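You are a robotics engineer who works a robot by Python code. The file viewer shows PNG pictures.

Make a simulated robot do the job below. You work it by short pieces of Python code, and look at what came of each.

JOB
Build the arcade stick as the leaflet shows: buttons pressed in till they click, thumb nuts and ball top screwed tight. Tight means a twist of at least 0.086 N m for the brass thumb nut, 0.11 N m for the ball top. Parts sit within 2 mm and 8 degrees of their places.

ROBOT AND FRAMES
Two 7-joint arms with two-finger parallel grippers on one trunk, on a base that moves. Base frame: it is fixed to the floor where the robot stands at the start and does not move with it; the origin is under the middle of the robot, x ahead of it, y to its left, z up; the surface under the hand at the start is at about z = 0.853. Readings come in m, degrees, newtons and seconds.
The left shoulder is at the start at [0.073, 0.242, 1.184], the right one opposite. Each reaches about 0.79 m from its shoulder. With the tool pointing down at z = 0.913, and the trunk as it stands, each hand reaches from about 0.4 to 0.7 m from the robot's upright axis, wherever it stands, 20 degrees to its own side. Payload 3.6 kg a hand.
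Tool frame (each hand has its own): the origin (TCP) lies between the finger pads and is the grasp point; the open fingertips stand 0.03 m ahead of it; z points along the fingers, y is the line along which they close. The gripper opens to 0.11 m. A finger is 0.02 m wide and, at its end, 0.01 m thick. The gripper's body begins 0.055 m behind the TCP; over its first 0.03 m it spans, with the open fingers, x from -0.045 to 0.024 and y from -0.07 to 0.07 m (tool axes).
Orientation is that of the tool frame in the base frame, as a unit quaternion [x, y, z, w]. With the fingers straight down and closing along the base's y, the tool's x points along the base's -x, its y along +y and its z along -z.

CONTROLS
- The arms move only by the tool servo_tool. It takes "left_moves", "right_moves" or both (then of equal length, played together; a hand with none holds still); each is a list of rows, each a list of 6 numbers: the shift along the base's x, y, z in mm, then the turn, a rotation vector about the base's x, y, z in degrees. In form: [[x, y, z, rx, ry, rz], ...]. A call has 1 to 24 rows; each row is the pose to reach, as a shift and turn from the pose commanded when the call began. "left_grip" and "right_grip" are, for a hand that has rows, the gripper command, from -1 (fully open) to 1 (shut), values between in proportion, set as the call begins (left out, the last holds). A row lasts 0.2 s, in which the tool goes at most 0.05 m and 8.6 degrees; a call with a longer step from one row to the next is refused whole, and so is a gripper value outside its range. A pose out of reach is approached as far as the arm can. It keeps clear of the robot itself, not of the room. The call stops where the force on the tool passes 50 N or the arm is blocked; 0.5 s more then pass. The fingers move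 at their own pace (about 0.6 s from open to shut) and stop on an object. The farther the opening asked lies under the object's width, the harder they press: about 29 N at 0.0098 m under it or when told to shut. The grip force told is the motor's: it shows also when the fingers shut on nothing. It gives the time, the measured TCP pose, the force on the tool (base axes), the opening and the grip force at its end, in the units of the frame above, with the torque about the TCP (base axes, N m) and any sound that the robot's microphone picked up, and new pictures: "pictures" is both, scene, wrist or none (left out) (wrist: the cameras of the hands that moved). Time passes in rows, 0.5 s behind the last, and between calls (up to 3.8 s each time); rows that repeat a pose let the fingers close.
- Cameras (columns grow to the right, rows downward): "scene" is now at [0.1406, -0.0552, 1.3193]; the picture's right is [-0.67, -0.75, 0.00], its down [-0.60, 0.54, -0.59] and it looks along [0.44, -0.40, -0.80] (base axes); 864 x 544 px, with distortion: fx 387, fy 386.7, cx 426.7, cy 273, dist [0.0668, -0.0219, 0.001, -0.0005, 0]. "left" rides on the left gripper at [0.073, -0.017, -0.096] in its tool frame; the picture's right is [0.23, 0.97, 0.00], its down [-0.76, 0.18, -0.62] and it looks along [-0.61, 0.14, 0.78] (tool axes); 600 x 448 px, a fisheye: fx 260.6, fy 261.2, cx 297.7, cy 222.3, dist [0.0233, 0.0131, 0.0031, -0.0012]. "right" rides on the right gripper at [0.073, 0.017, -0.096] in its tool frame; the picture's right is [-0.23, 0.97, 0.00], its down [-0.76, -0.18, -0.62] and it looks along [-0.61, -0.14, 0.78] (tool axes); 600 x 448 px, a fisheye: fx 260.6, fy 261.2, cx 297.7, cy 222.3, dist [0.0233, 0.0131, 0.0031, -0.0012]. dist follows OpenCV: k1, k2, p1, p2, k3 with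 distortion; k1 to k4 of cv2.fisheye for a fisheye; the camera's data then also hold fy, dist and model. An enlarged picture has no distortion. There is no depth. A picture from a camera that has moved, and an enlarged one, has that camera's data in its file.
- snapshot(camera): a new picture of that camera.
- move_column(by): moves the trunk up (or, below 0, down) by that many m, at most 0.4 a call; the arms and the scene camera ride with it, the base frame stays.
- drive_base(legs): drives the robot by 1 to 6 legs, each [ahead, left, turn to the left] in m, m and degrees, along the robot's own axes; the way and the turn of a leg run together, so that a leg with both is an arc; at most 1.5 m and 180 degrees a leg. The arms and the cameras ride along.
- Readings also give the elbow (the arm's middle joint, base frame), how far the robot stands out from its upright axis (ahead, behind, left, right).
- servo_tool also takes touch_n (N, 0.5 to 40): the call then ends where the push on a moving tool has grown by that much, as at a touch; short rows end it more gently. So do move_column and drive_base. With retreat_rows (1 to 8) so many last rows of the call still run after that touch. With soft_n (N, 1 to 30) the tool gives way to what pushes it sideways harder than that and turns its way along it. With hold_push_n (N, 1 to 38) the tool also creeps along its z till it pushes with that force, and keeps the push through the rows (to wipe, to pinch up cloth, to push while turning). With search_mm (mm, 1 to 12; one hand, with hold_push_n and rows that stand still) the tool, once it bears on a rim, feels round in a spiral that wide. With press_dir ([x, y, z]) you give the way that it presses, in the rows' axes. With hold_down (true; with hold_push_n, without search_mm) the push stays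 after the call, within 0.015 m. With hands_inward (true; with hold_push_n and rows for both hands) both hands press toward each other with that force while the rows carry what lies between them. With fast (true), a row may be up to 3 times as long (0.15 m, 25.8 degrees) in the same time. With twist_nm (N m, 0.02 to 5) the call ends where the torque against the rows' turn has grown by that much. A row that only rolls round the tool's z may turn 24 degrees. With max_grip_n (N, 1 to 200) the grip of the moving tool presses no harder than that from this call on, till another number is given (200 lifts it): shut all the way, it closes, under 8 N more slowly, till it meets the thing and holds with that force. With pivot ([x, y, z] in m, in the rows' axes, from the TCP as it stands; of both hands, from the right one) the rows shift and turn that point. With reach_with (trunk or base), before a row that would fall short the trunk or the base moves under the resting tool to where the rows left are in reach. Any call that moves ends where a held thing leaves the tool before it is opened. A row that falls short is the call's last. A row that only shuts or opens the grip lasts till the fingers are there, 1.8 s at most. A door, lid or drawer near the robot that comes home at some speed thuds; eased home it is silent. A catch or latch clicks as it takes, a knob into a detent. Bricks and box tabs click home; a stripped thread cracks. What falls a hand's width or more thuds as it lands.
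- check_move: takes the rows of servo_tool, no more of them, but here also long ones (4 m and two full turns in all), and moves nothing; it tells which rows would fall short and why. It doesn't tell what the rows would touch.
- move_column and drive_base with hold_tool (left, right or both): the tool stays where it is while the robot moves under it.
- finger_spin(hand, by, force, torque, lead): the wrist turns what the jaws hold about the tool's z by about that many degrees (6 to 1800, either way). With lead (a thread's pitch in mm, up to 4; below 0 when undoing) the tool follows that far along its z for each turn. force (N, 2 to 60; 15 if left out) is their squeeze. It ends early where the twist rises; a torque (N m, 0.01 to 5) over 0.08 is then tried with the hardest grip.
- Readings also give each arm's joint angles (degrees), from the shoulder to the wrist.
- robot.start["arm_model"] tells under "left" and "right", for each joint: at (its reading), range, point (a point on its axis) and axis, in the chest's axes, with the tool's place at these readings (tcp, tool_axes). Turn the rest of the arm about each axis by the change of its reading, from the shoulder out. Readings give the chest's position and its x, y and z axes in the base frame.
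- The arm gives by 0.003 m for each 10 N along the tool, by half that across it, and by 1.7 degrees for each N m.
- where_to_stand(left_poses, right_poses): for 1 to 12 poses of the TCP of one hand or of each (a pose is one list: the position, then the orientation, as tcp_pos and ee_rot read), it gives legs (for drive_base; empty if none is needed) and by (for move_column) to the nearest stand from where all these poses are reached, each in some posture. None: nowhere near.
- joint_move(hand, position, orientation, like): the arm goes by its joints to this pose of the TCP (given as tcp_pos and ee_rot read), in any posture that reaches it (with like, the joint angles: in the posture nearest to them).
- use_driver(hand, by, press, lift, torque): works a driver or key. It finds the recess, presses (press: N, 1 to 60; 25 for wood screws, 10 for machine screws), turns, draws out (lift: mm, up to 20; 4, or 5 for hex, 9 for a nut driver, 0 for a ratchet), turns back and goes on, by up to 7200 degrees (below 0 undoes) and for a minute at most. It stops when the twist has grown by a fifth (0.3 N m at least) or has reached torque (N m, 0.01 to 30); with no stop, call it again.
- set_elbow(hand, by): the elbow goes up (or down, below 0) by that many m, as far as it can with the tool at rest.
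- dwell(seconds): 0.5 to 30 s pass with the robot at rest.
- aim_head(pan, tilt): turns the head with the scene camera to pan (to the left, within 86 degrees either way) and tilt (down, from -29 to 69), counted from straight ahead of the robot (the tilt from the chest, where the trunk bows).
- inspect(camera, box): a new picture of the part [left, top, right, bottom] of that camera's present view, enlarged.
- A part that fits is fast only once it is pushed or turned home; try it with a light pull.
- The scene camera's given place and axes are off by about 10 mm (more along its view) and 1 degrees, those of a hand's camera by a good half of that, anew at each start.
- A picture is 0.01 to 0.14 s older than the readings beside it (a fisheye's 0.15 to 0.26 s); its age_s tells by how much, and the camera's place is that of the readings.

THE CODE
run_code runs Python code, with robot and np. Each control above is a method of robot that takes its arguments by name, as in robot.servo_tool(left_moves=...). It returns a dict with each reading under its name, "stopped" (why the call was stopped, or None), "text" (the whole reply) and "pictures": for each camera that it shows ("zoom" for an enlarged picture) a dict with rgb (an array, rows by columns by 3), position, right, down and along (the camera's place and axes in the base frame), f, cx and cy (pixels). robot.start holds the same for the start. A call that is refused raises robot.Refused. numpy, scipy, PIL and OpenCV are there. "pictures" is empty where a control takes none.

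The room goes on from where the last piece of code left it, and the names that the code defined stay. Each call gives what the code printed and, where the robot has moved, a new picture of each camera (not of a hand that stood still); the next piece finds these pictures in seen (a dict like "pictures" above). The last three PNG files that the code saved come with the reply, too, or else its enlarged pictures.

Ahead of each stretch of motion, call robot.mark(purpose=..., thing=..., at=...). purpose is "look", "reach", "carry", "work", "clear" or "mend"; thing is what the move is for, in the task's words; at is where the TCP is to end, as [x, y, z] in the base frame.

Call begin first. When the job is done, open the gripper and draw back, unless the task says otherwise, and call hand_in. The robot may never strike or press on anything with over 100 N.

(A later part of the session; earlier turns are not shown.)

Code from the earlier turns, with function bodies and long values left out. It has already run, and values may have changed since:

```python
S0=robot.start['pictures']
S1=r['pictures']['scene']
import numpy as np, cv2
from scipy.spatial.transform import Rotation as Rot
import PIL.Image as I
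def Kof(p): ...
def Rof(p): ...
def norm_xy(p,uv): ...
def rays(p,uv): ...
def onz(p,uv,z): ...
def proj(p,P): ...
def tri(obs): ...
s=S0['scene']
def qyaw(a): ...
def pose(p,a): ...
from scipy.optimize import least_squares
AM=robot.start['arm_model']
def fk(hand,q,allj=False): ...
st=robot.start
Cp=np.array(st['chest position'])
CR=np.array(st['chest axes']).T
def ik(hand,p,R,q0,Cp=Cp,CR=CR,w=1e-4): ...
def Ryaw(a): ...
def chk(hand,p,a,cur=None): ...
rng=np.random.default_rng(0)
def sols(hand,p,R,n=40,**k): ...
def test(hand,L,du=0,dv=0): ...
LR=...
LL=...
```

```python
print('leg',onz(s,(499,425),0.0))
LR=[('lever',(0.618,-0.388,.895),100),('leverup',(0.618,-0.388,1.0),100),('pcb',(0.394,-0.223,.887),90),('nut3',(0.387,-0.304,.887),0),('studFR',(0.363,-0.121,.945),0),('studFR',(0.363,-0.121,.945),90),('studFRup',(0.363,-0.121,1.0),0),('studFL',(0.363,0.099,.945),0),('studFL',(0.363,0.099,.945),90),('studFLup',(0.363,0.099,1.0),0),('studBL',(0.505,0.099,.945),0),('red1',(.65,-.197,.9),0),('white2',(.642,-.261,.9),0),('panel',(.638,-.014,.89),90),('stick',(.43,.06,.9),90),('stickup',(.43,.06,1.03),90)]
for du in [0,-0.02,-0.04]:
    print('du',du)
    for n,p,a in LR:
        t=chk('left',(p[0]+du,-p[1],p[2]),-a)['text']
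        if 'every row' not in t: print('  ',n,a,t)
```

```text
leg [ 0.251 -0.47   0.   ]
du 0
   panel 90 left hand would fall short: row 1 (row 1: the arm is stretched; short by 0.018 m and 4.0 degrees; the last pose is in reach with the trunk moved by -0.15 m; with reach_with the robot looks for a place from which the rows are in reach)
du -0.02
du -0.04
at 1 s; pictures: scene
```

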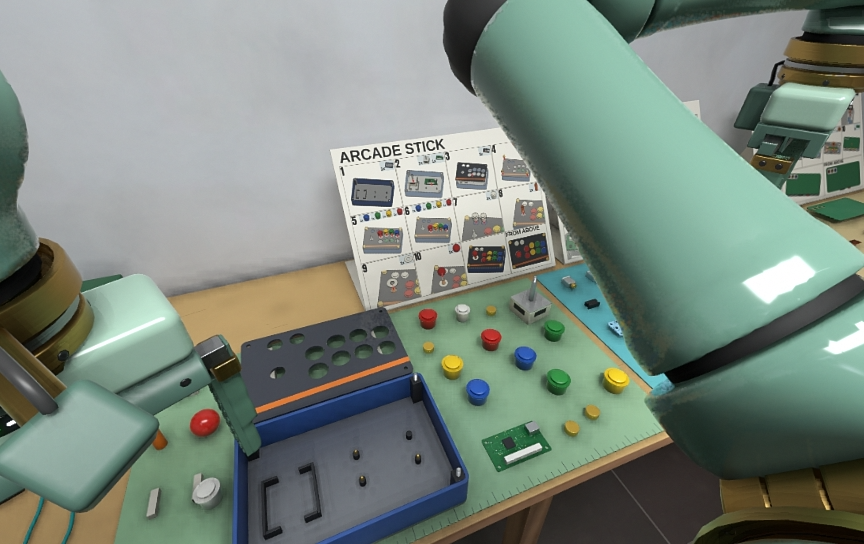

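```python
robot.mark(purpose='reach',thing='arcade stick parts on the mat',at=[0.337,-0.185,1.126])
r=robot.drive_base(legs=[[0.034,-0.007,-23.2]])
print(r['text'])
robot.mark(purpose='look',thing='case and parts',at=r['left_tcp_pos'])
r=robot.aim_head(pan=-12,tilt=53)
print(r['head pan, tilt'])
```

```text
time_s: 3.1
left_tcp_pos: [0.3358, -0.1832, 1.1262]
left_ee_rot: [0.201, 0.98, 0.0, 0.0]
left_contact_force: [-0.8, -0.4, -0.6]
left_moment: [-0.01, -0.04, -0.02]
left_opening: 0.1101
left_gripper_force: 0.1
left_joint angles: [126.6, 7.6, -92.2, 105.3, 149.0, -101.8, 127.5]
left_elbow: [0.4531, 0.0816, 1.3328]
right_tcp_pos: [-0.0266, -0.6201, 1.1645]
right_ee_rot: [0.201, 0.98, 0.0, 0.0]
right_contact_force: [-0.1, 0.2, -0.3]
right_moment: [0.01, -0.03, 0.01]
right_opening: 0.11
right_gripper_force: 0.1
right_joint angles: [122.9, 12.9, 69.4, 109.4, 23.6, 116.7, 13.1]
right_elbow: [0.2128, -0.4564, 1.318]
trunk travel left (down, up): [-0.3, 0.463]
robot x, y, heading: [0.0304, -0.0129, -23.1]
stands out: [0.425, 0.325, 0.311, 0.65]
chest position: [0.0795, -0.0357, 1.186]
chest axes: [[0.9089, -0.39, -0.1479], [0.3944, 0.9189, 0.0005], [0.1357, -0.0587, 0.989]]
head pan, tilt: [-44.9, 36.1]
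[-12.1, 53.1]
at 4 s; pictures: scene, right, left
```

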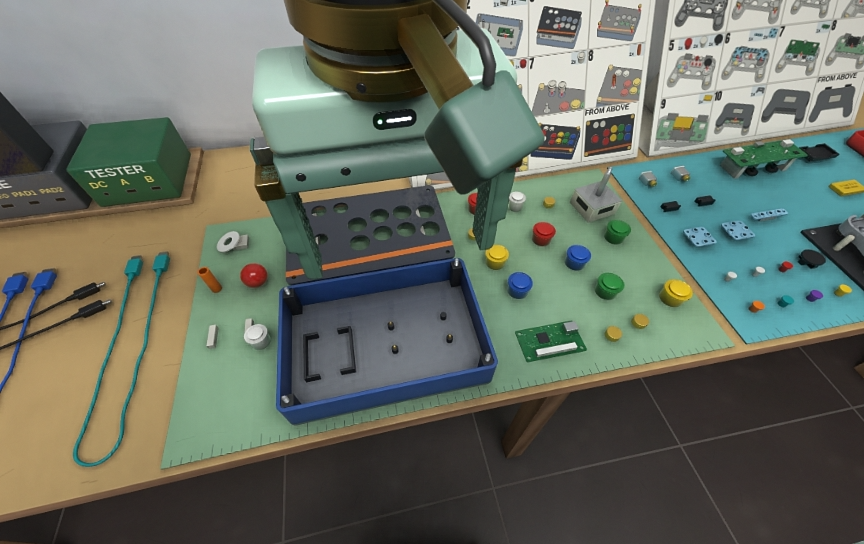

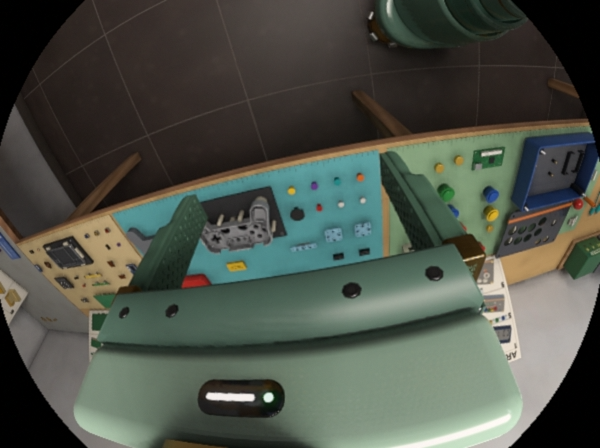

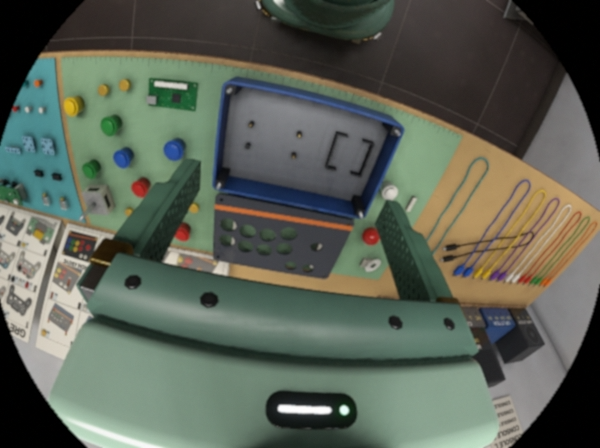

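```python
np.set_printoptions(precision=4,suppress=True,linewidth=160)
LAST=r
DB=[]   # dicts: cam, stand id, pic
STAND=[0]
def view(cam,box,tag=None):
    rr=robot.inspect(camera=cam,box=[int(round(x)) for x in box]); p=rr['pictures']['zoom']
    p['cam']=cam;p['stand']=STAND[0];p['tag']=tag;DB.append(p); return p
def snap(cam):
    p=robot.snapshot(camera=cam)['pictures'][cam]; p['cam']=cam;p['stand']=STAND[0]; return p
rr=robot.snapshot(camera='left'); print(rr.keys(), rr['text'])
for h in ['left','right']:
    p=snap(h); R=Rot.from_quat(r[h+'_ee_rot']).as_matrix()
    print(h,r[h+'_tcp_pos'],r[h+'_ee_rot'],p['position'],R.T@(p['position']-np.array(r[h+'_tcp_pos'])))
    print(R.T@Rof(p))
    T,RR=fk(h,r[h+'_joint angles']); print('fk',np.array(r['chest position'])+np.array(r['chest axes']).T@T)
STAND[0]=1
L1={}
for nm,box in dict(caseR=[205,70,325,195],caseL=[300,90,415,225],panelR=[205,180,305,280],panelL=[270,190,370,290],pcb=[130,60,215,135],left=[340,170,440,285],btn=[50,70,195,215]).items():
    L1[nm]=view('left',box,nm)
for k in ['caseR','caseL','pcb']: I.fromarray(L1[k]['rgb']).save(k+'.png')
```

```text
dict_keys(['stopped', 'text', 'taken', 'pictures']) taken
left [0.336, -0.1827, 1.1262] [0.201, 0.98, 0.0, 0.0] [ 0.2634 -0.1699  1.2226] [ 0.0718 -0.0168 -0.0964]
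[[ 0.2265 -0.7626 -0.606 ]
 [ 0.974   0.1778  0.1404]
 [ 0.0007 -0.622   0.783 ]]
fk [ 0.3346 -0.1827  1.1257]
right [-0.0262, -0.6198, 1.1646] [0.201, 0.98, 0.0, -0.001] [-0.0864 -0.5751  1.2601] [ 0.0731  0.0174 -0.0954]
[[-0.2285 -0.7618 -0.6062]
 [ 0.9735 -0.1786 -0.1424]
 [ 0.0002 -0.6227  0.7824]]
fk [-0.0278 -0.6195  1.1642]
at 4 s; pictures: caseR.png, caseL.png, pcb.png
```

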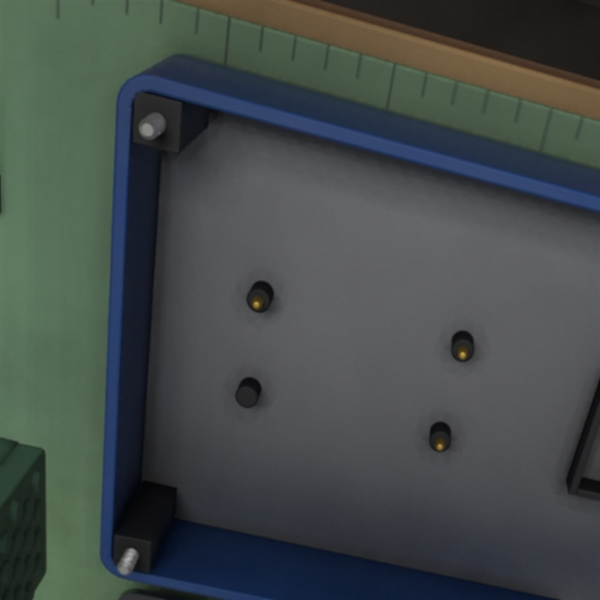

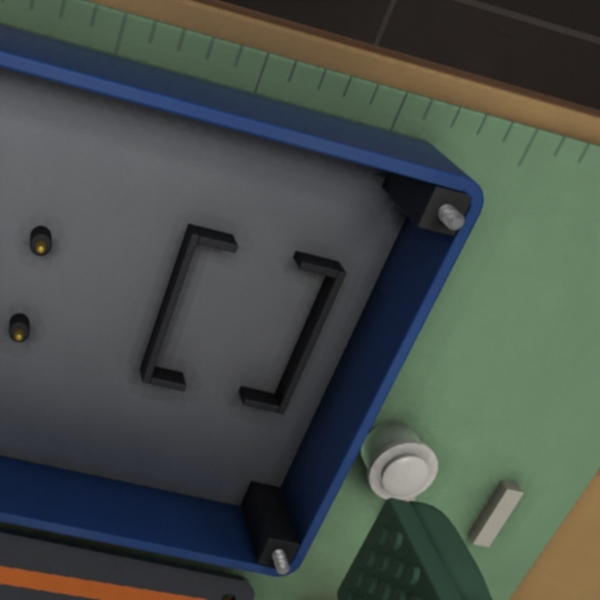

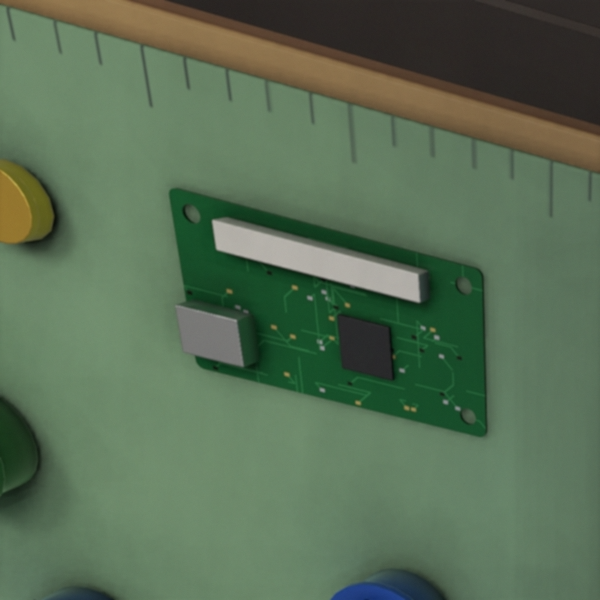

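```python
S2={}
for nm,box in dict(lever=[535,155,679,245],pcb=[500,295,644,385],caseL=[260,275,420,430],caseR=[370,250,520,400]).items():
    S2[nm]=view('scene',box,nm)
for k in ['lever','caseL','caseR']: I.fromarray(S2[k]['rgb']).save(k+'.png')
```

```text
at 4 s; pictures: lever.png, caseL.png, caseR.png
```

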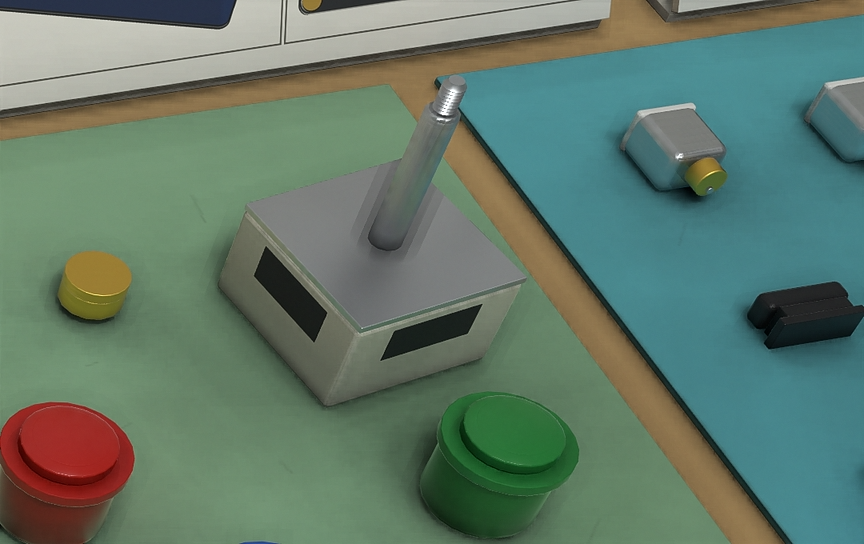

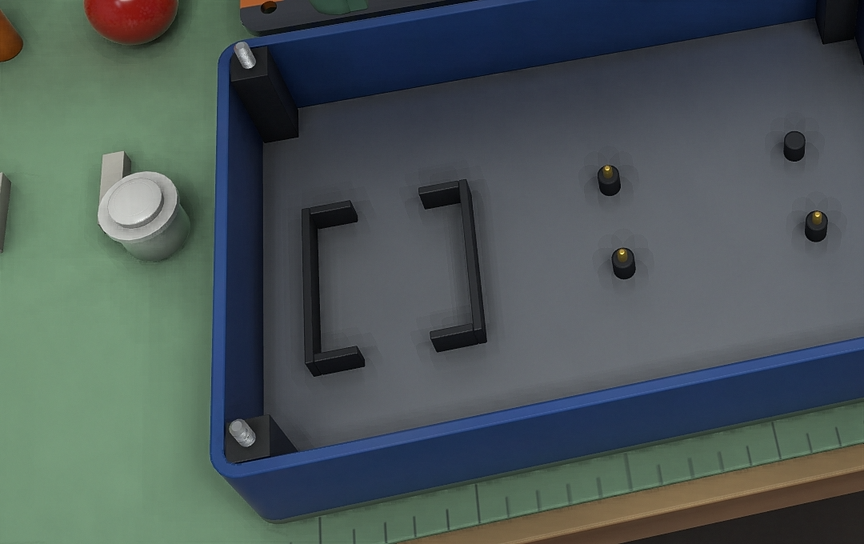

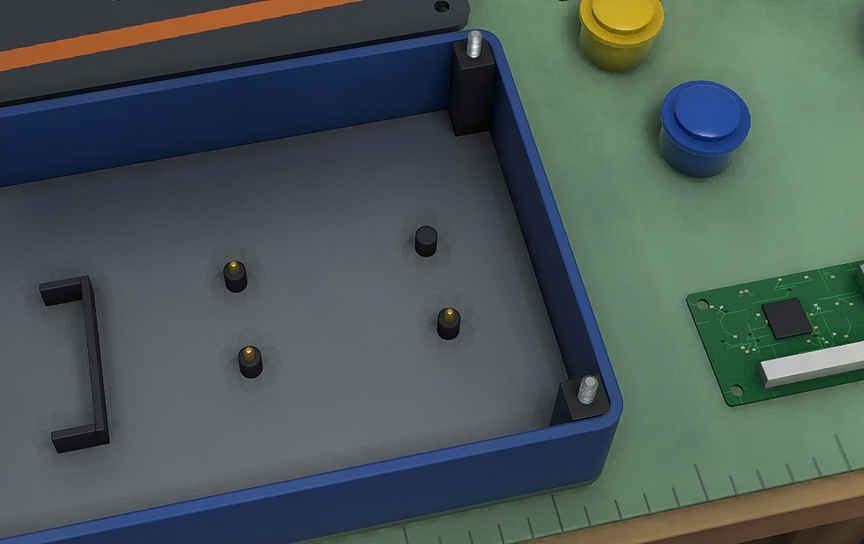

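```python
def height_at(p,uv,xy):
    d=rays(p,uv)[0];o=np.array(p['position']); t=((np.array(xy[:2])-o[:2])@d[:2])/(d[:2]@d[:2]); return o+t*d
p=S2['lever']; z0=.853
B=[onz(p,uv,z0) for uv in [(219,285),(327,406),(481,361)]]
for b,uv in zip(B,[(246,207),(360,329),(526,279)]): print(b,height_at(p,uv,b))
zt=0.883
T=onz(p,[(246,207),(360,329),(526,279),(386,239)],zt);print(T)
print(np.linalg.norm(T[0]-T[1]),np.linalg.norm(T[2]-T[1]),np.degrees(np.arctan2(*(T[0]-T[1])[1::-1])),np.degrees(np.arctan2(*(T[2]-T[1])[1::-1])))
print('shoulder',height_at(p,(445,112),T[3]),'tip',height_at(p,(455,82),T[3]))
p=S2['caseL']
b=onz(p,(298,137),.856);print('post',b,height_at(p,(268,75),b))
b=onz(p,(487,343),.856);print('brk',b,height_at(p,(484,328),b))
Q=onz(p,[(311,216),(460,189),(474,324),(314,356),(350,209),(418,195),(430,333),(356,347)],.865);print(Q)
print([np.linalg.norm(Q[i]-Q[(i+1)%4]) for i in range(4)],np.linalg.norm(Q[4]-Q[5]),np.linalg.norm(Q[6]-Q[7]))
print('tri studFL',tri([(S2['caseL'],(238,427)),(L1['caseL'],(456,222))]))
print('tri studBL',tri([(S2['caseL'],(241,48)),(L1['caseL'],(283,567))]))
print('tri studFR',tri([(S2['caseR'],(591,382)),(L1['caseR'],(147,130))]))
print('tri studBR',tri([(S2['caseR'],(475,36)),(L1['caseR'],(124,568))]))
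print('pin',tri([(S2['caseR'],(249,350)),(L1['caseR'],(462,356))]),tri([(S2['caseR'],(233,264)),(L1['caseR'],(440,448))]),tri([(S2['caseR'],(450,311)),(L1['caseR'],(256,305))]))
```

```text
[ 0.4404 -0.5861  0.853 ] [ 0.4412 -0.5857  0.8817]
[ 0.3901 -0.5739  0.853 ] [ 0.3907 -0.5736  0.8816]
[ 0.3769 -0.6226  0.853 ] [ 0.3766 -0.6228  0.8838]
[[ 0.4404 -0.5842  0.883 ]
 [ 0.39   -0.5721  0.883 ]
 [ 0.377  -0.6237  0.883 ]
 [ 0.4094 -0.6055  0.883 ]]
0.05180009947964886 0.05321491774921893 -13.466266225388752 -104.12436138637419
shoulder [ 0.4092 -0.6056  0.9262] tip [ 0.41   -0.6052  0.9354]
post [ 0.498 -0.113  0.856] [ 0.498  -0.1132  0.8998]
brk [ 0.3807 -0.1322  0.856 ] [ 0.3806 -0.1329  0.8684]
[[ 0.4576 -0.1023  0.865 ]
 [ 0.4357 -0.1527  0.865 ]
 [ 0.3855 -0.1311  0.865 ]
 [ 0.4071 -0.0802  0.865 ]
 [ 0.4519 -0.1154  0.865 ]
 [ 0.4426 -0.1387  0.865 ]
 [ 0.3914 -0.1169  0.865 ]
 [ 0.4017 -0.0935  0.865 ]]
[np.float64(0.05490177231709778), np.float64(0.0547474980884101), np.float64(0.055291404610851615), np.float64(0.0551276893423183)] 0.025106371819693725 0.025551338362514796
tri studFL [ 0.3987 -0.0482  0.8732]
tri studBL [ 0.5333 -0.1106  0.8818]
tri studFR [ 0.3031 -0.2771  0.8616]
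tri studBR [ 0.4455 -0.3371  0.8684]
pin [ 0.3992 -0.1944  0.8284] [ 0.4327 -0.2087  0.8321] [ 0.3694 -0.268   0.8231]
at 4 s; pictures: none, as the robot has not moved
```

```python
A=-23.5
def UV(p): 
    c,s_=np.cos(np.radians(A)),np.sin(np.radians(A)); p=np.array(p,float); o=p.copy()
    o[...,0]=c*p[...,0]+s_*p[...,1]; o[...,1]=-s_*p[...,0]+c*p[...,1]; return o
def XY(p):
    c,s_=np.cos(np.radians(A)),np.sin(np.radians(A)); p=np.array(p,float); o=p.copy()
    o[...,0]=c*p[...,0]-s_*p[...,1]; o[...,1]=s_*p[...,0]+c*p[...,1]; return o
Cp=np.array(r['chest position']);CR=Rot.from_matrix(np.array(r['chest axes']).T).as_matrix()
tgt=np.array([0.409,-0.605,1.04])
q0=np.array(r['right_joint angles'])
for like in [[95,36,-90,50,110,-95,-50],[95,36,-60,50,110,-95,-50],[95,10,30,50,30,-110,-50]]:
    q1,e=ik('right',tgt,Ryaw(76),np.array(like,float),Cp,CR); print(np.round(q1),e)
    for t in np.linspace(0,1,9):
        T,RR,pts=fk('right',q0+(q1-q0)*t,True); T=Cp+CR@T; z=(CR@RR)[:,2]
        print('   ',UV(T),UV(z),'elbow',UV(Cp+CR@pts[3]))
print('leaflet top',UV(tri([(S1,(330,150)),(S0['left'],(0,0))])) if 0 else '')
# leaflet lean from a single view: left edge of the sheet
b=onz(S1,(366,310),.853); print(UV(b))
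d=rays(S1,(330,150))[0]; o=S1['position']; du=UV(d);ou=UV(o); t=(UV(b)[1]-ou[1])/du[1]; print('top',ou+t*du)
```

```text
[ 105.   49.  -93.   67.  131. -115.  -43.] 1.777628820450216e-07
    [ 0.2215 -0.5792  1.1642] [ 0.0002 -0.0002 -1.    ] elbow [ 0.3752 -0.3369  1.3159]
    [ 0.1239 -0.646   1.302 ] [-0.4193 -0.5063 -0.7535] elbow [ 0.3705 -0.3549  1.3112]
    [ 0.0812 -0.6248  1.5046] [-0.7215 -0.6875 -0.0814] elbow [ 0.3666 -0.3699  1.3048]
    [ 0.1461 -0.5031  1.6898] [-0.6411 -0.4015  0.654 ] elbow [ 0.3638 -0.383   1.2959]
    [ 0.3177 -0.336   1.7571] [-0.1484  0.1499  0.9775] elbow [ 0.3616 -0.3954  1.284 ]
    [ 0.5246 -0.2113  1.6611] [0.4558 0.5856 0.6703] elbow [ 0.359  -0.4084  1.2688]
    [ 0.6694 -0.1878  1.4451] [ 0.7561  0.6518 -0.0578] elbow [ 0.3547 -0.4226  1.2507]
    [ 0.6952 -0.2631  1.2087] [ 0.5533  0.3821 -0.7401] elbow [ 0.347  -0.4386  1.2304]
    [ 0.6163 -0.3917  1.04  ] [-0. -0. -1.] elbow [ 0.3349 -0.4562  1.2093]
[  97.   48.  -77.   67.  128. -124.  -37.] 2.8344800204975574e-07
    [ 0.2215 -0.5792  1.1642] [ 0.0002 -0.0002 -1.    ] elbow [ 0.3752 -0.3369  1.3159]
    [ 0.1265 -0.6488  1.2917] [-0.439  -0.4875 -0.7547] elbow [ 0.373  -0.3552  1.3055]
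    [ 0.0903 -0.6405  1.4878] [-0.7265 -0.6823 -0.0816] elbow [ 0.371  -0.3708  1.2939]
    [ 0.1617 -0.5371  1.6719] [-0.6116 -0.4355  0.6606] elbow [ 0.3691 -0.3847  1.2806]
    [ 0.3345 -0.3835  1.7426] [-0.095   0.0846  0.9919] elbow [ 0.367  -0.3977  1.265 ]
    [ 0.5356 -0.2589  1.6517] [0.5033 0.5259 0.6856] elbow [ 0.364  -0.4106  1.247 ]
    [ 0.671  -0.222   1.4406] [ 0.7757  0.6292 -0.0493] elbow [ 0.3588 -0.4242  1.2268]
    [ 0.6912 -0.2783  1.2078] [ 0.5492  0.3911 -0.7385] elbow [ 0.3504 -0.4389  1.205 ]
    [ 0.6163 -0.3917  1.04  ] [-0. -0. -1.] elbow [ 0.3377 -0.4547  1.183 ]
[  82.   -7.   47.   67.   17. -162.  -72.] 3.127826517599213e-07
    [ 0.2215 -0.5792  1.1642] [ 0.0002 -0.0002 -1.    ] elbow [ 0.3752 -0.3369  1.3159]
    [ 0.1636 -0.6333  1.2251] [-0.5559 -0.3072 -0.7724] elbow [ 0.3893 -0.3233  1.2938]
    [ 0.1866 -0.6921  1.3407] [-0.7112 -0.6698 -0.2134] elbow [ 0.401  -0.3096  1.2701]
    [ 0.3075 -0.7128  1.4478] [-0.365  -0.8625  0.3504] elbow [ 0.4101 -0.2957  1.245 ]
    [ 0.4858 -0.6724  1.4816] [ 0.2793 -0.7638  0.5818] elbow [ 0.4164 -0.2816  1.2189]
    [ 0.6457 -0.5817  1.4154] [ 0.8362 -0.4285  0.3424] elbow [ 0.4198 -0.2674  1.1921]
    [ 0.7219 -0.4789  1.2771] [ 0.9733 -0.0558 -0.2225] elbow [ 0.4202 -0.2531  1.165 ]
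    [ 0.6981 -0.4078  1.1314] [ 0.6177  0.1271 -0.7761] elbow [ 0.4176 -0.2387  1.138 ]
    [ 0.6163 -0.3917  1.04  ] [-0. -0. -1.] elbow [ 0.4121 -0.2243  1.1114]
leaflet top 
[ 0.7271 -0.101   0.853 ]
top [ 0.8978 -0.101   1.106 ]
at 4 s; pictures: none, as the robot has not moved
```

```python
def ikfix(hand,p,R,q0,j,val):
    lo,hi=np.array(AM[hand]['range']).T
    pc=CR.T@(np.array(p)-Cp);Rc=CR.T@R
    def f(q):
        T,RR=fk(hand,q); return np.r_[(T-pc)*10,Rot.from_matrix(RR@Rc.T).as_rotvec(),0.01*(q[j]-val)]
    r_=least_squares(f,q0); return r_.x,np.linalg.norm(r_.fun[:6])
for zt in [1.04,0.97]:
  tgt=np.array([0.409,-0.605,zt]); q=np.array([95,0,69,60,10,117,60.])
  print(zt)
  for j3 in range(70,-121,-20):
    q,e=ikfix('right',tgt,Ryaw(-104),q,2,j3); print(np.round(q),round(e,4),UV(Cp+CR@fk('right',q,True)[2][3]))
q1,e=ik('right',[0.409,-0.605,1.02],Ryaw(-104),np.array([100,45,-90,60,-110,110,-90.]),Cp,CR); print(np.round(q1),e)
for t in np.linspace(0,1,9):
    T,RR,pts=fk('right',q0+(q1-q0)*t,True); T=Cp+CR@T; z=(CR@RR)[:,2]
    print('   ',UV(T),UV(z),'elbow',UV(Cp+CR@pts[3]))
```

```text
1.04
[111.  37.  70. -45. -40. 252. 121.] 0.0 [ 0.3333 -0.4507  1.2444]
[118.  34.  50. -45. -28. 261. 114.] 0.0 [ 0.3348 -0.4334  1.2831]
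[123.  29.  30. -45. -13. 268. 106.] 0.0 [ 0.3405 -0.4034  1.3172]
[126.  22.  10. -45.   6. 273.  97.] 0.0 [ 0.3507 -0.3612  1.3411]
[126.  14. -10. -45.  27. 275.  88.] 0.0 [ 0.3648 -0.311   1.3485]
[123.   6. -30. -45.  51. 272.  80.] 0.0 [ 0.3807 -0.2611  1.3358]
[118.   0. -50. -45.  76. 266.  75.] 0.0 [ 0.3955 -0.2201  1.305 ]
[111.  -4. -70. -45. 100. 256.  75.] 0.0 [ 0.4072 -0.1939  1.2614]
[104.  -5. -90. -45. 125. 245.  79.] 0.0 [ 0.4144 -0.185   1.2116]
[  96.   -4. -110.  -45.  152.  232.   87.] 0.0 [ 0.4164 -0.1939  1.1612]
0.97
[103.  37.  70. -46. -46. 263. 117.] 0.0 [ 0.3382 -0.452   1.2133]
[110.  34.  50. -46. -33. 271. 110.] 0.0 [ 0.3451 -0.4346  1.2518]
[115.  29.  30. -46. -17. 279. 102.] 0.0 [ 0.3555 -0.4044  1.285 ]
[118.  22.  10. -46.   3. 284.  93.] 0.0 [ 0.3691 -0.3618  1.3076]
[118.  14. -10. -46.  26. 285.  83.] 0.0 [ 0.3843 -0.3111  1.3132]
[115.   6. -30. -46.  52. 281.  75.] 0.0 [ 0.3985 -0.2605  1.2983]
[110.   0. -50. -46.  77. 274.  70.] 0.0 [ 0.4091 -0.2191  1.2653]
[103.  -4. -70. -46. 101. 265.  70.] 0.0 [ 0.4148 -0.1927  1.2201]
[ 96.  -5. -90. -46. 126. 253.  74.] 0.0 [ 0.4151 -0.1837  1.1692]
[  88.   -4. -110.  -46.  151.  241.   82.] 0.0 [ 0.4102 -0.1927  1.1185]
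[ 107.   49.  -99.   68. -119.  108. -116.] 1.871734387304149e-07
    [ 0.2215 -0.5792  1.1642] [ 0.0002 -0.0002 -1.    ] elbow [ 0.3752 -0.3369  1.3159]
    [ 0.1242 -0.5597  1.2756] [-0.4102 -0.0663 -0.9096] elbow [ 0.3701 -0.3547  1.3121]
    [ 0.0775 -0.4779  1.3964] [-0.7345  0.0484 -0.6768] elbow [ 0.3661 -0.3694  1.3065]
    [ 0.1073 -0.3533  1.4907] [-0.849   0.3261 -0.4156] elbow [ 0.3633 -0.3822  1.2981]
    [ 0.2148 -0.2262  1.5212] [-0.7095  0.6516 -0.2683] elbow [ 0.3613 -0.3944  1.2863]
    [ 0.3698 -0.1446  1.4668] [-0.393  0.859 -0.328] elbow [ 0.3589 -0.4074  1.271 ]
    [ 0.5196 -0.1447  1.336 ] [-0.0707  0.8157 -0.5741] elbow [ 0.3546 -0.4219  1.2526]
    [ 0.6112 -0.2349  1.1684] [ 0.0838  0.4959 -0.8643] elbow [ 0.3468 -0.4385  1.232 ]
    [ 0.6163 -0.3917  1.02  ] [ 0.  0. -1.] elbow [ 0.3341 -0.4568  1.2107]
at 4 s; pictures: none, as the robot has not moved
```

```python
for zt in [1.02,0.97]:
  tgt=np.array([0.409,-0.605,zt]); q=q1.copy()
  print(zt)
  for j3 in range(-100,101,10):
    q,e=ikfix('right',tgt,Ryaw(-104),q,2,j3)
    if j3%20==0: print(np.round(q),round(e,4),UV(Cp+CR@fk('right',q,True)[2][3]))
cur=np.array(r['right_tcp_pos'])
d=(np.array([0.409,-0.605,1.0])-cur)*1000
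print(robot.check_move(right_moves=[[*d,0,0,-104+23.2]])['text'])
d2=(XY([0.43,0.06,1.0])-cur)*1000
print(robot.check_move(right_moves=[[*d,0,0,-104+23.2],[*d2,0,0,-90]])['text'])
```

```text
1.02
[ 107.   49. -100.   68. -118.  108. -115.] 0.0 [ 0.3341 -0.4566  1.2123]
[  96.   49.  -80.   68. -135.  119. -121.] 0.0 [ 0.3359 -0.4566  1.1782]
[  85.   46.  -60.   68. -155.  133. -131.] 0.0 [ 0.3401 -0.4483  1.1438]
[  76.   41.  -40.   68. -183.  150. -148.] 0.0 [ 0.3475 -0.4294  1.1091]
[  70.   33.  -22.   69. -227.  180. -183.] 0.0237 [ 0.3548 -0.4037  1.0787]
[  65.   30.  -11.   73. -235.  180. -187.] 0.1238 [ 0.3518 -0.3913  1.0557]
[  72.   -1.   31.   71. -307.  180. -226.] 0.0984 [ 0.3973 -0.2474  1.0641]
[  76.   -4.   40.   68. -321.  186. -236.] 0.0 [ 0.4051 -0.2381  1.085 ]
[  85.  -11.   60.   68. -372.  219. -274.] 0.0 [ 0.4132 -0.2031  1.1263]
[  96.  -15.   80.   68. -403.  239. -290.] 0.0 [ 0.4158 -0.1859  1.1745]
[ 107.  -15.  100.   68. -428.  256. -298.] 0.0 [ 0.4131 -0.186   1.2243]
0.97
[ 101.   49. -100.   68. -116.  101. -112.] 0.0 [ 0.3357 -0.4567  1.19  ]
[  90.   49.  -80.   68. -133.  112. -117.] 0.0 [ 0.3342 -0.4568  1.1559]
[  80.   46.  -60.   68. -151.  124. -126.] 0.0 [ 0.335  -0.4485  1.1213]
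[  70.   41.  -40.   68. -175.  138. -139.] 0.0 [ 0.3389 -0.4296  1.0859]
[  64.   32.  -20.   68. -210.  157. -163.] 0.0 [ 0.3473 -0.3962  1.053 ]
[  61.   22.   -3.   69. -251.  180. -195.] 0.0437 [ 0.3549 -0.3581  1.0298]
[  64.    5.   23.   69. -290.  180. -217.] 0.0402 [ 0.3794 -0.2778  1.0314]
[  70.   -4.   40.   68. -287.  155. -204.] 0.0 [ 0.3939 -0.238   1.0561]
[  80.  -12.   60.   68. -291.  134. -196.] 0.0 [ 0.4061 -0.2029  1.0965]
[  90.  -15.   80.   68. -298.  115. -189.] 0.0 [ 0.4134 -0.1857  1.1443]
[ 101.  -15.  100.   68. -307.   99. -182.] 0.0 [ 0.4156 -0.1857  1.1942]
every row is in reach
right hand would fall short: row 2 (row 2: joint 2, 6 at its end (1 is at the shoulder); short by 0.402 m and 7.0 degrees; the last pose is in reach with the trunk moved by 0.05 m; with reach_with the robot looks for a place from which the rows are in reach)
at 4 s; pictures: scene
```

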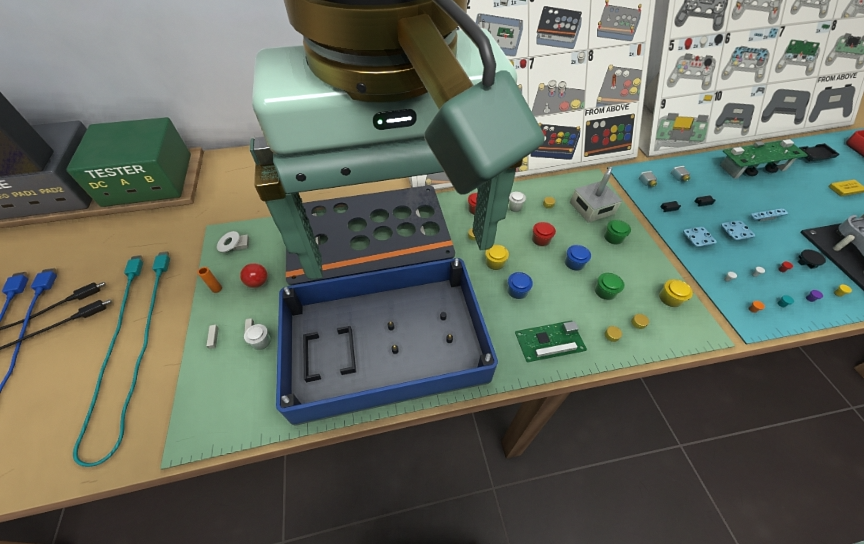

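```python
from scipy.spatial.transform import Slerp
CMD={h:[np.array(r[h+'_tcp_pos']),Ryaw(-23.2)] for h in ['left','right']}
LOG=[]
def gripcmd(w): return float(np.clip(1-2*w/0.11,-1,1))
def build(hand,wps,vmax=0.042,wmax=7.8,blend=0.03,nmin=1,ease=True):
    p0,R0=CMD[hand]
    P=[np.array(p0)];Rs=[R0]
    for w in wps:
        P.append(np.array(w[0],float)); o=w[1] if len(w)>1 else None
        Rs.append(Rs[-1] if o is None else (Ryaw(o) if np.ndim(o)==0 else np.array(o)))
    n=len(P)-1; sl=Slerp(np.arange(n+1),Rot.from_matrix(np.array(Rs)))
    P=np.array(P); L=np.maximum(np.linalg.norm(np.diff(P,axis=0),axis=1),1e-9)
    ts=np.linspace(0,n,n*200+1); pos=np.array([np.interp(ts,np.arange(n+1),P[:,k]) for k in range(3)]).T
    for i in range(1,n):
        b=min(blend,L[i-1]*0.5,L[i]*0.5); a0=i-b/L[i-1];a1=i+b/L[i]
        Pa=P[i]+(P[i-1]-P[i])*b/L[i-1];Pb=P[i]+(P[i+1]-P[i])*b/L[i]
        m=(ts>=a0)&(ts<=a1); tt=ts[m]; w=np.where(tt<i,0.5*(tt-a0)/(i-a0),0.5+0.5*(tt-i)/(a1-i))[:,None]
        pos[m]=(1-w)**2*Pa+2*w*(1-w)*P[i]+w**2*Pb
    rot=sl(ts); dth=np.degrees((rot[1:]*rot[:-1].inv()).magnitude())
    c=np.r_[0,np.cumsum(np.maximum(np.linalg.norm(np.diff(pos,axis=0),axis=1)/vmax,dth/wmax)+1e-9)]
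    tot=c[-1]
    N=max(nmin,int(np.ceil(tot+(1.6 if ease and tot>1 else 0))))
    w=np.ones(N)
    if ease and N>=3:
        w[0]=0.55;w[-1]=0.35
        if N>=4: w[-2]=0.7
    s_=np.cumsum(w)/w.sum()*tot; tq=np.clip(np.interp(s_,c,ts),0,n); tq[-1]=n
    pq=np.array([np.interp(tq,ts,pos[:,k]) for k in range(3)]).T; pq[-1]=P[-1]
    rq=(sl(tq)*Rot.from_matrix(R0).inv()).as_rotvec(degrees=True)
    rows=np.c_[(pq-p0)*1000,rq]
    return [[float(x) for x in row] for row in rows],P[-1],Rs[-1]
def brief(r,hand):
    print('t',r['time_s'],'stop:',r['stopped'],'| tcp',np.array(r[hand+'_tcp_pos']),'cmd',CMD[hand][0],'F',r[hand+'_contact_force'],'M',r[hand+'_moment'],'open',r[hand+'_opening'],'gf',r[hand+'_gripper_force'],'q',r[hand+'_joint angles'])
    ex=[l for l in r['text'].split('\n') if not l.startswith(('time_s','left_tcp','left_ee','left_contact_force:','left_moment','left_open','left_grip','left_joint','left_elbow','right_tcp','right_ee','right_contact_force:','right_moment','right_open','right_grip','right_joint','right_elbow','trunk travel','robot x','stands out','chest ','head pan'))]
    if ex: print('   ',ex)
def resync(hand,r):
    CMD[hand]=[np.array(r[hand+'_tcp_pos']),CMD[hand][1]]
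def go(hand,wps,w=None,hold=0,check=True,vmax=0.042,wmax=7.8,blend=0.03,nmin=1,ease=True,**kw):
    global LAST
    rows,pe,Re=build(hand,wps,vmax,wmax,blend,nmin,ease)
    rows+= [rows[-1]]*hold
    assert len(rows)<=24,len(rows)
    if check:
        t=robot.check_move(**{hand+'_moves':rows})['text']
        if 'every row is in reach' not in t: raise RuntimeError(t)
    a={hand+'_moves':rows}
    if w is not None: a[hand+'_grip']=gripcmd(w)
    r=robot.servo_tool(**a,**kw); LAST=r; STAND[0]+=1
    CMD[hand]=[pe,Re]
    if r['stopped'] or 'hold_push_n' in kw or 'soft_n' in kw: resync(hand,r)
    LOG.append((STAND[0],hand,CMD[hand][0].copy(),CMD[hand][1].copy(),{k:v for k,v in r.items() if k!='pictures'}))
    brief(r,hand); return r
park=XY([0.50,0.30,1.08])
robot.mark(purpose='clear',thing='left hand out of the way, over the sleeve and ball top',at=park.tolist())
r=go('left',[(park,A)],w=0.05)
```

```text
t 7.3 stop: None | tcp [0.5787 0.0778 1.0788] cmd [0.5782 0.0757 1.08  ] F [-0.4, -0.1, 0.2] M [0.0, -0.02, -0.02] open 0.0498 gf 0.1 q [115.7, 58.4, -96.3, 106.2, 140.7, -117.6, 87.0]
    ["left joints allow a turn about the tool's z of: [290.0, -110.0]"]
at 7 s; pictures: scene, left
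```

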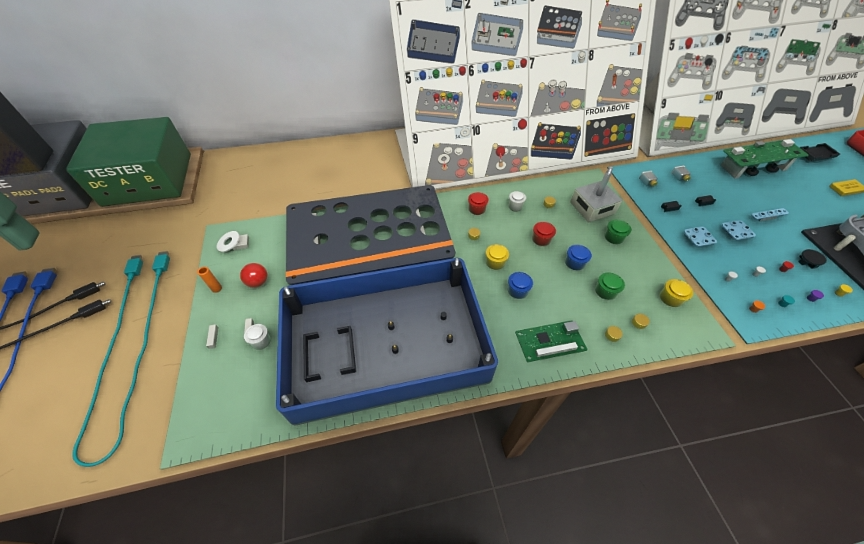

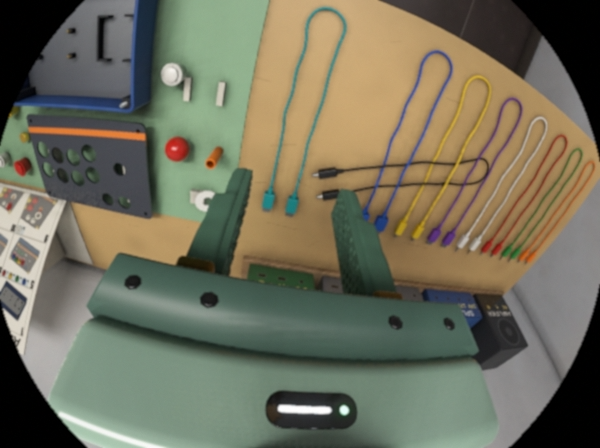

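```python
for nm,box in dict(panelL=[275,180,395,290],panelR=[350,175,470,275],btnA=[450,180,594,270],btnB=[490,235,634,325],btnC=[570,260,714,350],leftA=[175,215,319,305],leftB=[170,285,314,375],leaf2=[460,0,560,63],leaf4=[560,0,660,63],leafTop=[560,100,660,163]).items():
    S2[nm]=view('scene',box,nm)
L2={}
for nm,box in dict(case=[30,10,165,125],panel=[20,105,160,225],left=[150,50,240,130],left2=[150,125,245,220]).items():
    L2[nm]=view('left',box,nm)
for k in ['leaf2','leaf4']: I.fromarray(S2[k]['rgb']).save(k+'.png')
tgt=XY([0.52,-0.45,1.12])
like,e=ik('right',tgt,Ryaw(76),np.array([105,49,-93,67,131,-115,-43.]),Cp,CR); print(np.round(like),e)
robot.mark(purpose='reach',thing='lever unit',at=tgt.tolist())
try:
    r=robot.joint_move(hand='right',position=tgt.tolist(),orientation=qyaw(76).tolist(),like=like.tolist())
    CMD['right']=[tgt,Ryaw(76)];STAND[0]+=1;LAST=r
    print(r['text'])
except robot.Refused as e: print('refused',e)
```

```text
[ 120.   67.  -96.   86.  146. -131.  -32.] 2.0789176922029233e-07
refused it found no way there; nothing moved
at 7 s; pictures: scene, leaf2.png, leaf4.png
```

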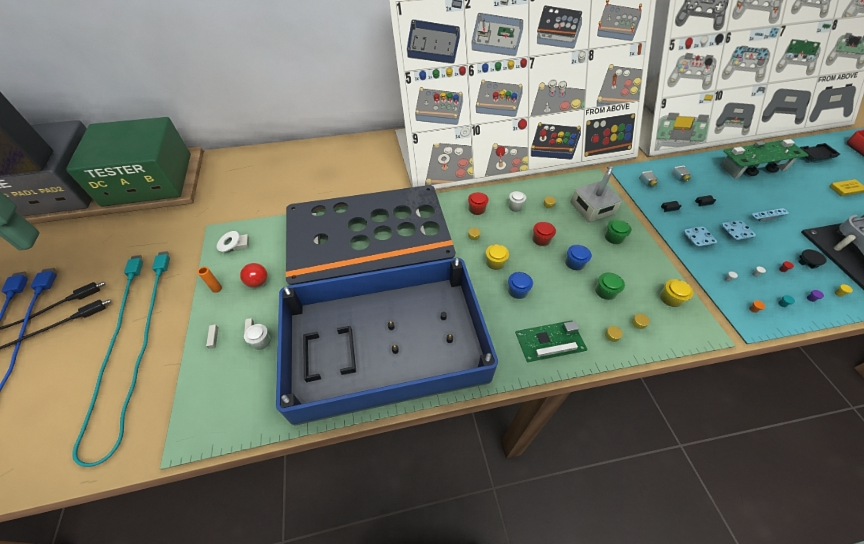

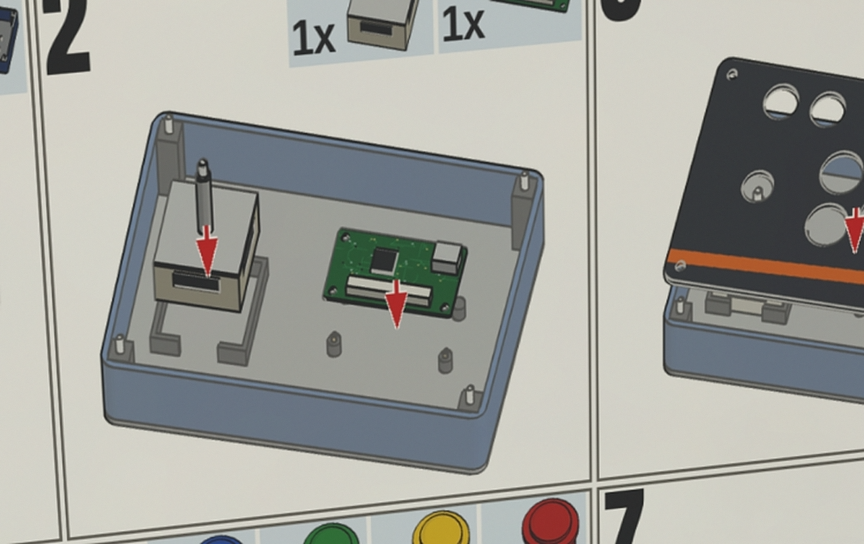

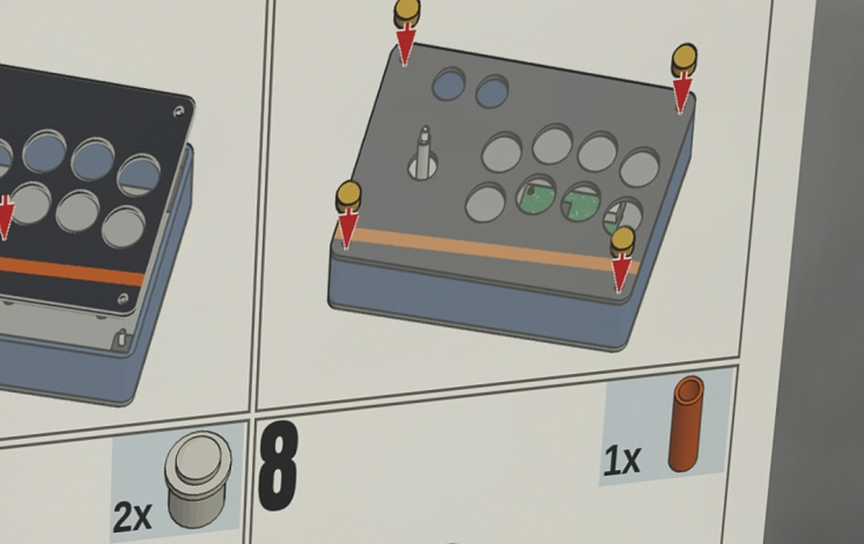

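```python
q0=np.array(LAST['right_joint angles']); lo,hi=np.array(AM['right']['range']).T
def pathpts(qa,qb,n=9):
    out=[]
    for t in np.linspace(0,1,n):
        T,RR,pts=fk('right',qa+(qb-qa)*t,True); out.append(np.r_[UV(Cp+CR@T),UV((CR@RR)[:,2]),UV(Cp+CR@pts[5]),UV(Cp+CR@pts[3])])
    return np.array(out)
def dev(P):
    a,b=P[0,:3],P[-1,:3]; d=(b-a); t=np.clip((P[:,:3]-a)@d/(d@d),0,1); return np.linalg.norm(P[:,:3]-a-t[:,None]*d,axis=1)
tg=np.array([0.409,-0.605,1.03])
def cost(x):
    qm,qe=x[:7],x[7:]
    P1=pathpts(q0,qm,7);P2=pathpts(qm,qe,7)
    T,RR=fk('right',qe); T=Cp+CR@T;RR=CR@RR
    P=np.r_[P1,P2]
    res=[(T-tg)*100,Rot.from_matrix(RR@Ryaw(76).T).as_rotvec()*30,
      np.maximum(dev(P1)-0.13,0)*50,np.maximum(dev(P2)-0.13,0)*50,
      np.maximum(min(P1[0,2],P1[-1,2])-0.02-P1[:,2],0)*50,np.maximum(1.02-P[:,2],0)*50,np.maximum(P[:,0]-0.66,0)*50,np.maximum(1.05-P[:,8],0)*50,
      np.linalg.norm(np.diff(P[:,:3],axis=0),axis=1)*6,(P[:,5]+1)*0.3,
      [max(qe[2]+50,0)*0.1,max(qe[5]+60,0)*.1,max(abs(qe[5])-145,0)*.1,max(abs(qe[4])-150,0)*.1],(qm-(q0+qe)/2)*0.002]
    return np.concatenate([np.ravel(a) for a in res])
best=[]
for i in range(6):
    qe=np.array([90,45,-70,65,120,-120,-38.]); qm=(q0+qe)/2+rng.normal(0,25,7); qm[5]=rng.uniform(-40,40)
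    x0=np.clip(np.r_[qm,qe],np.r_[lo,lo]+9,np.r_[hi,hi]-9)
    o=least_squares(cost,x0,bounds=(np.r_[lo,lo]+8,np.r_[hi,hi]-8),max_nfev=60); best.append((o.cost,o.x)); print(round(o.cost,2),np.round(o.x))
best.sort(key=lambda a:a[0]); x=best[0][1]
np.set_printoptions(precision=3)
P1=pathpts(q0,x[:7]);P2=pathpts(x[:7],x[7:]);print(np.c_[P1,dev(P1)]);print(np.c_[P2,dev(P2)])
```

```text
4.34 [ 104.   44.  137.   10.  -80.   31.   -6.   79.   42.  -43.   68.  123. -149.  -24.]
2.6 [  15.   61.  105.   38.  110. -114.   -8.   81.   44.  -50.   68.  123. -143.  -28.]
7.12 [ 144.   -5.   98.   40.   33.   30.   -6.   78.   43.  -44.   71.  125. -149.  -22.]
2.88 [ -19.   57.   31.  130.  112.  119.   -7.   81.   43.  -49.   67.  123. -143.  -28.]
2.88 [ -19.   57.   31.  130.  112.  119.   -8.   81.   43.  -49.   67.  123. -143.  -28.]
2.6 [   1.   52.  101.   63.  126. -116.   -7.   81.   44.  -49.   68.  123. -143.  -28.]
[[ 0.221 -0.579  1.165 -0.    -0.    -1.     0.221 -0.579  1.355  0.375 -0.337  1.317  0.   ]
 [ 0.174 -0.666  1.142 -0.472 -0.223 -0.853  0.263 -0.623  1.304  0.387 -0.368  1.246  0.061]
 [ 0.152 -0.762  1.145 -0.691 -0.519 -0.503  0.283 -0.664  1.241  0.379 -0.398  1.178  0.105]
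 [ 0.164 -0.849  1.155 -0.609 -0.785 -0.109  0.28  -0.7    1.176  0.353 -0.426  1.117  0.127]
 [ 0.198 -0.909  1.157 -0.294 -0.934  0.203  0.254 -0.732  1.118  0.311 -0.452  1.07   0.13 ]
 [ 0.238 -0.933  1.147  0.133 -0.919  0.372  0.213 -0.759  1.077  0.261 -0.475  1.041  0.126]
 [ 0.267 -0.922  1.127  0.547 -0.742  0.387  0.163 -0.781  1.054  0.207 -0.496  1.029  0.103]
 [ 0.277 -0.885  1.101  0.854 -0.448  0.263  0.115 -0.8    1.051  0.157 -0.514  1.035  0.059]
 [ 0.264 -0.836  1.071  0.993 -0.111  0.031  0.075 -0.815  1.065  0.116 -0.529  1.057  0.   ]]
[[ 0.264 -0.836  1.071  0.993 -0.111  0.031  0.075 -0.815  1.065  0.116 -0.529  1.057  0.   ]
 [ 0.341 -0.796  1.054  0.988  0.082 -0.131  0.153 -0.812  1.079  0.146 -0.524  1.052  0.037]
 [ 0.414 -0.745  1.043  0.919  0.268 -0.29   0.24  -0.796  1.098  0.178 -0.517  1.051  0.063]
 [ 0.48  -0.684  1.036  0.792  0.418 -0.446  0.33  -0.763  1.121  0.211 -0.508  1.054  0.076]
 [ 0.534 -0.616  1.034  0.622  0.503 -0.599  0.416 -0.712  1.148  0.244 -0.497  1.061  0.076]
 [ 0.575 -0.548  1.034  0.434  0.505 -0.746  0.492 -0.644  1.176  0.274 -0.483  1.073  0.065]
 [ 0.6   -0.484  1.034  0.254  0.415 -0.873  0.552 -0.563  1.2    0.302 -0.469  1.089  0.045]
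 [ 0.613 -0.43   1.033  0.104  0.24  -0.965  0.593 -0.476  1.216  0.326 -0.454  1.108  0.022]
 [ 0.616 -0.392  1.03   0.    -0.    -1.     0.616 -0.392  1.22   0.345 -0.44   1.13   0.   ]]
at 7 s; pictures: none, as the robot has not moved
```

```python
def cost1(qm):
    P=pathpts(q0,qm,9)
    res=[(P[-1,:3]-[0.56,-0.46,1.1])*6,np.maximum(dev(P)-0.17,0)*60,np.maximum(min(P[0,2],P[-1,2])-0.03-P[:,2],0)*50,np.maximum(1.04-P[:,2],0)*50,np.maximum(P[:,0]-0.68,0)*50,
      (P[:,5]+1)*0.4,[max(qm[2]+10,0)*0.1,max(qm[5]+40,0)*.1,max(40-qm[4],0)*.1],(qm-q0)*0.001]
    return np.concatenate([np.ravel(a) for a in res])
best=[]
for i in range(10):
    x0=np.clip(np.array([60,30,-15,60,60,-50,-10])+rng.normal(0,25,7),lo+9,hi-9)
    o=least_squares(cost1,x0,bounds=(lo+8,hi-8),max_nfev=80); best.append((o.cost,o.x)); print(round(o.cost,2),np.round(o.x))
best.sort(key=lambda a:a[0]); x=best[0][1]
P1=pathpts(q0,x);print(np.c_[P1,dev(P1)])
```

```text
5.85 [ -9. -15.  10. 136. 104. -27.  12.]
7.32 [118.  63.  -2.  10. 156. -39.   8.]
7.32 [118.  63.  -2.  10. 156. -39.   8.]
5.85 [ -9. -15.  10. 136. 104. -27.  10.]
6.07 [-34. 115.  -9.  10. 156. -40.  14.]
5.85 [ -9. -15.  10. 136. 104. -27.   7.]
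5.85 [ -9. -15.  10. 136. 104. -27.   9.]
7.32 [118.  63.  -2.  10. 156. -39.   8.]
7.32 [118.  63.  -2.  10. 156. -39.   8.]
5.85 [ -9. -15.  10. 136. 104. -27.   9.]
[[ 0.221 -0.579  1.165 -0.    -0.    -1.     0.221 -0.579  1.355  0.375 -0.337  1.317  0.   ]
 [ 0.193 -0.602  1.186 -0.393 -0.301 -0.869  0.268 -0.545  1.351  0.407 -0.317  1.24   0.042]
 [ 0.197 -0.617  1.232 -0.635 -0.581 -0.508  0.318 -0.507  1.329  0.415 -0.296  1.155  0.08 ]
 [ 0.243 -0.613  1.28  -0.627 -0.778 -0.034  0.363 -0.465  1.286  0.398 -0.275  1.071  0.121]
 [ 0.323 -0.581  1.302 -0.368 -0.841  0.396  0.393 -0.421  1.227  0.357 -0.254  0.994  0.168]
 [ 0.411 -0.52   1.283  0.044 -0.752  0.658  0.402 -0.377  1.158  0.295 -0.232  0.932  0.19 ]
 [ 0.475 -0.433  1.225  0.456 -0.528  0.716  0.389 -0.333  1.089  0.217 -0.21   0.891  0.166]
 [ 0.495 -0.334  1.148  0.743 -0.223  0.631  0.354 -0.291  1.028  0.131 -0.188  0.875  0.097]
 [ 0.466 -0.235  1.08   0.856  0.091  0.509  0.303 -0.252  0.984  0.044 -0.167  0.886  0.   ]]
at 7 s; pictures: none, as the robot has not moved
```

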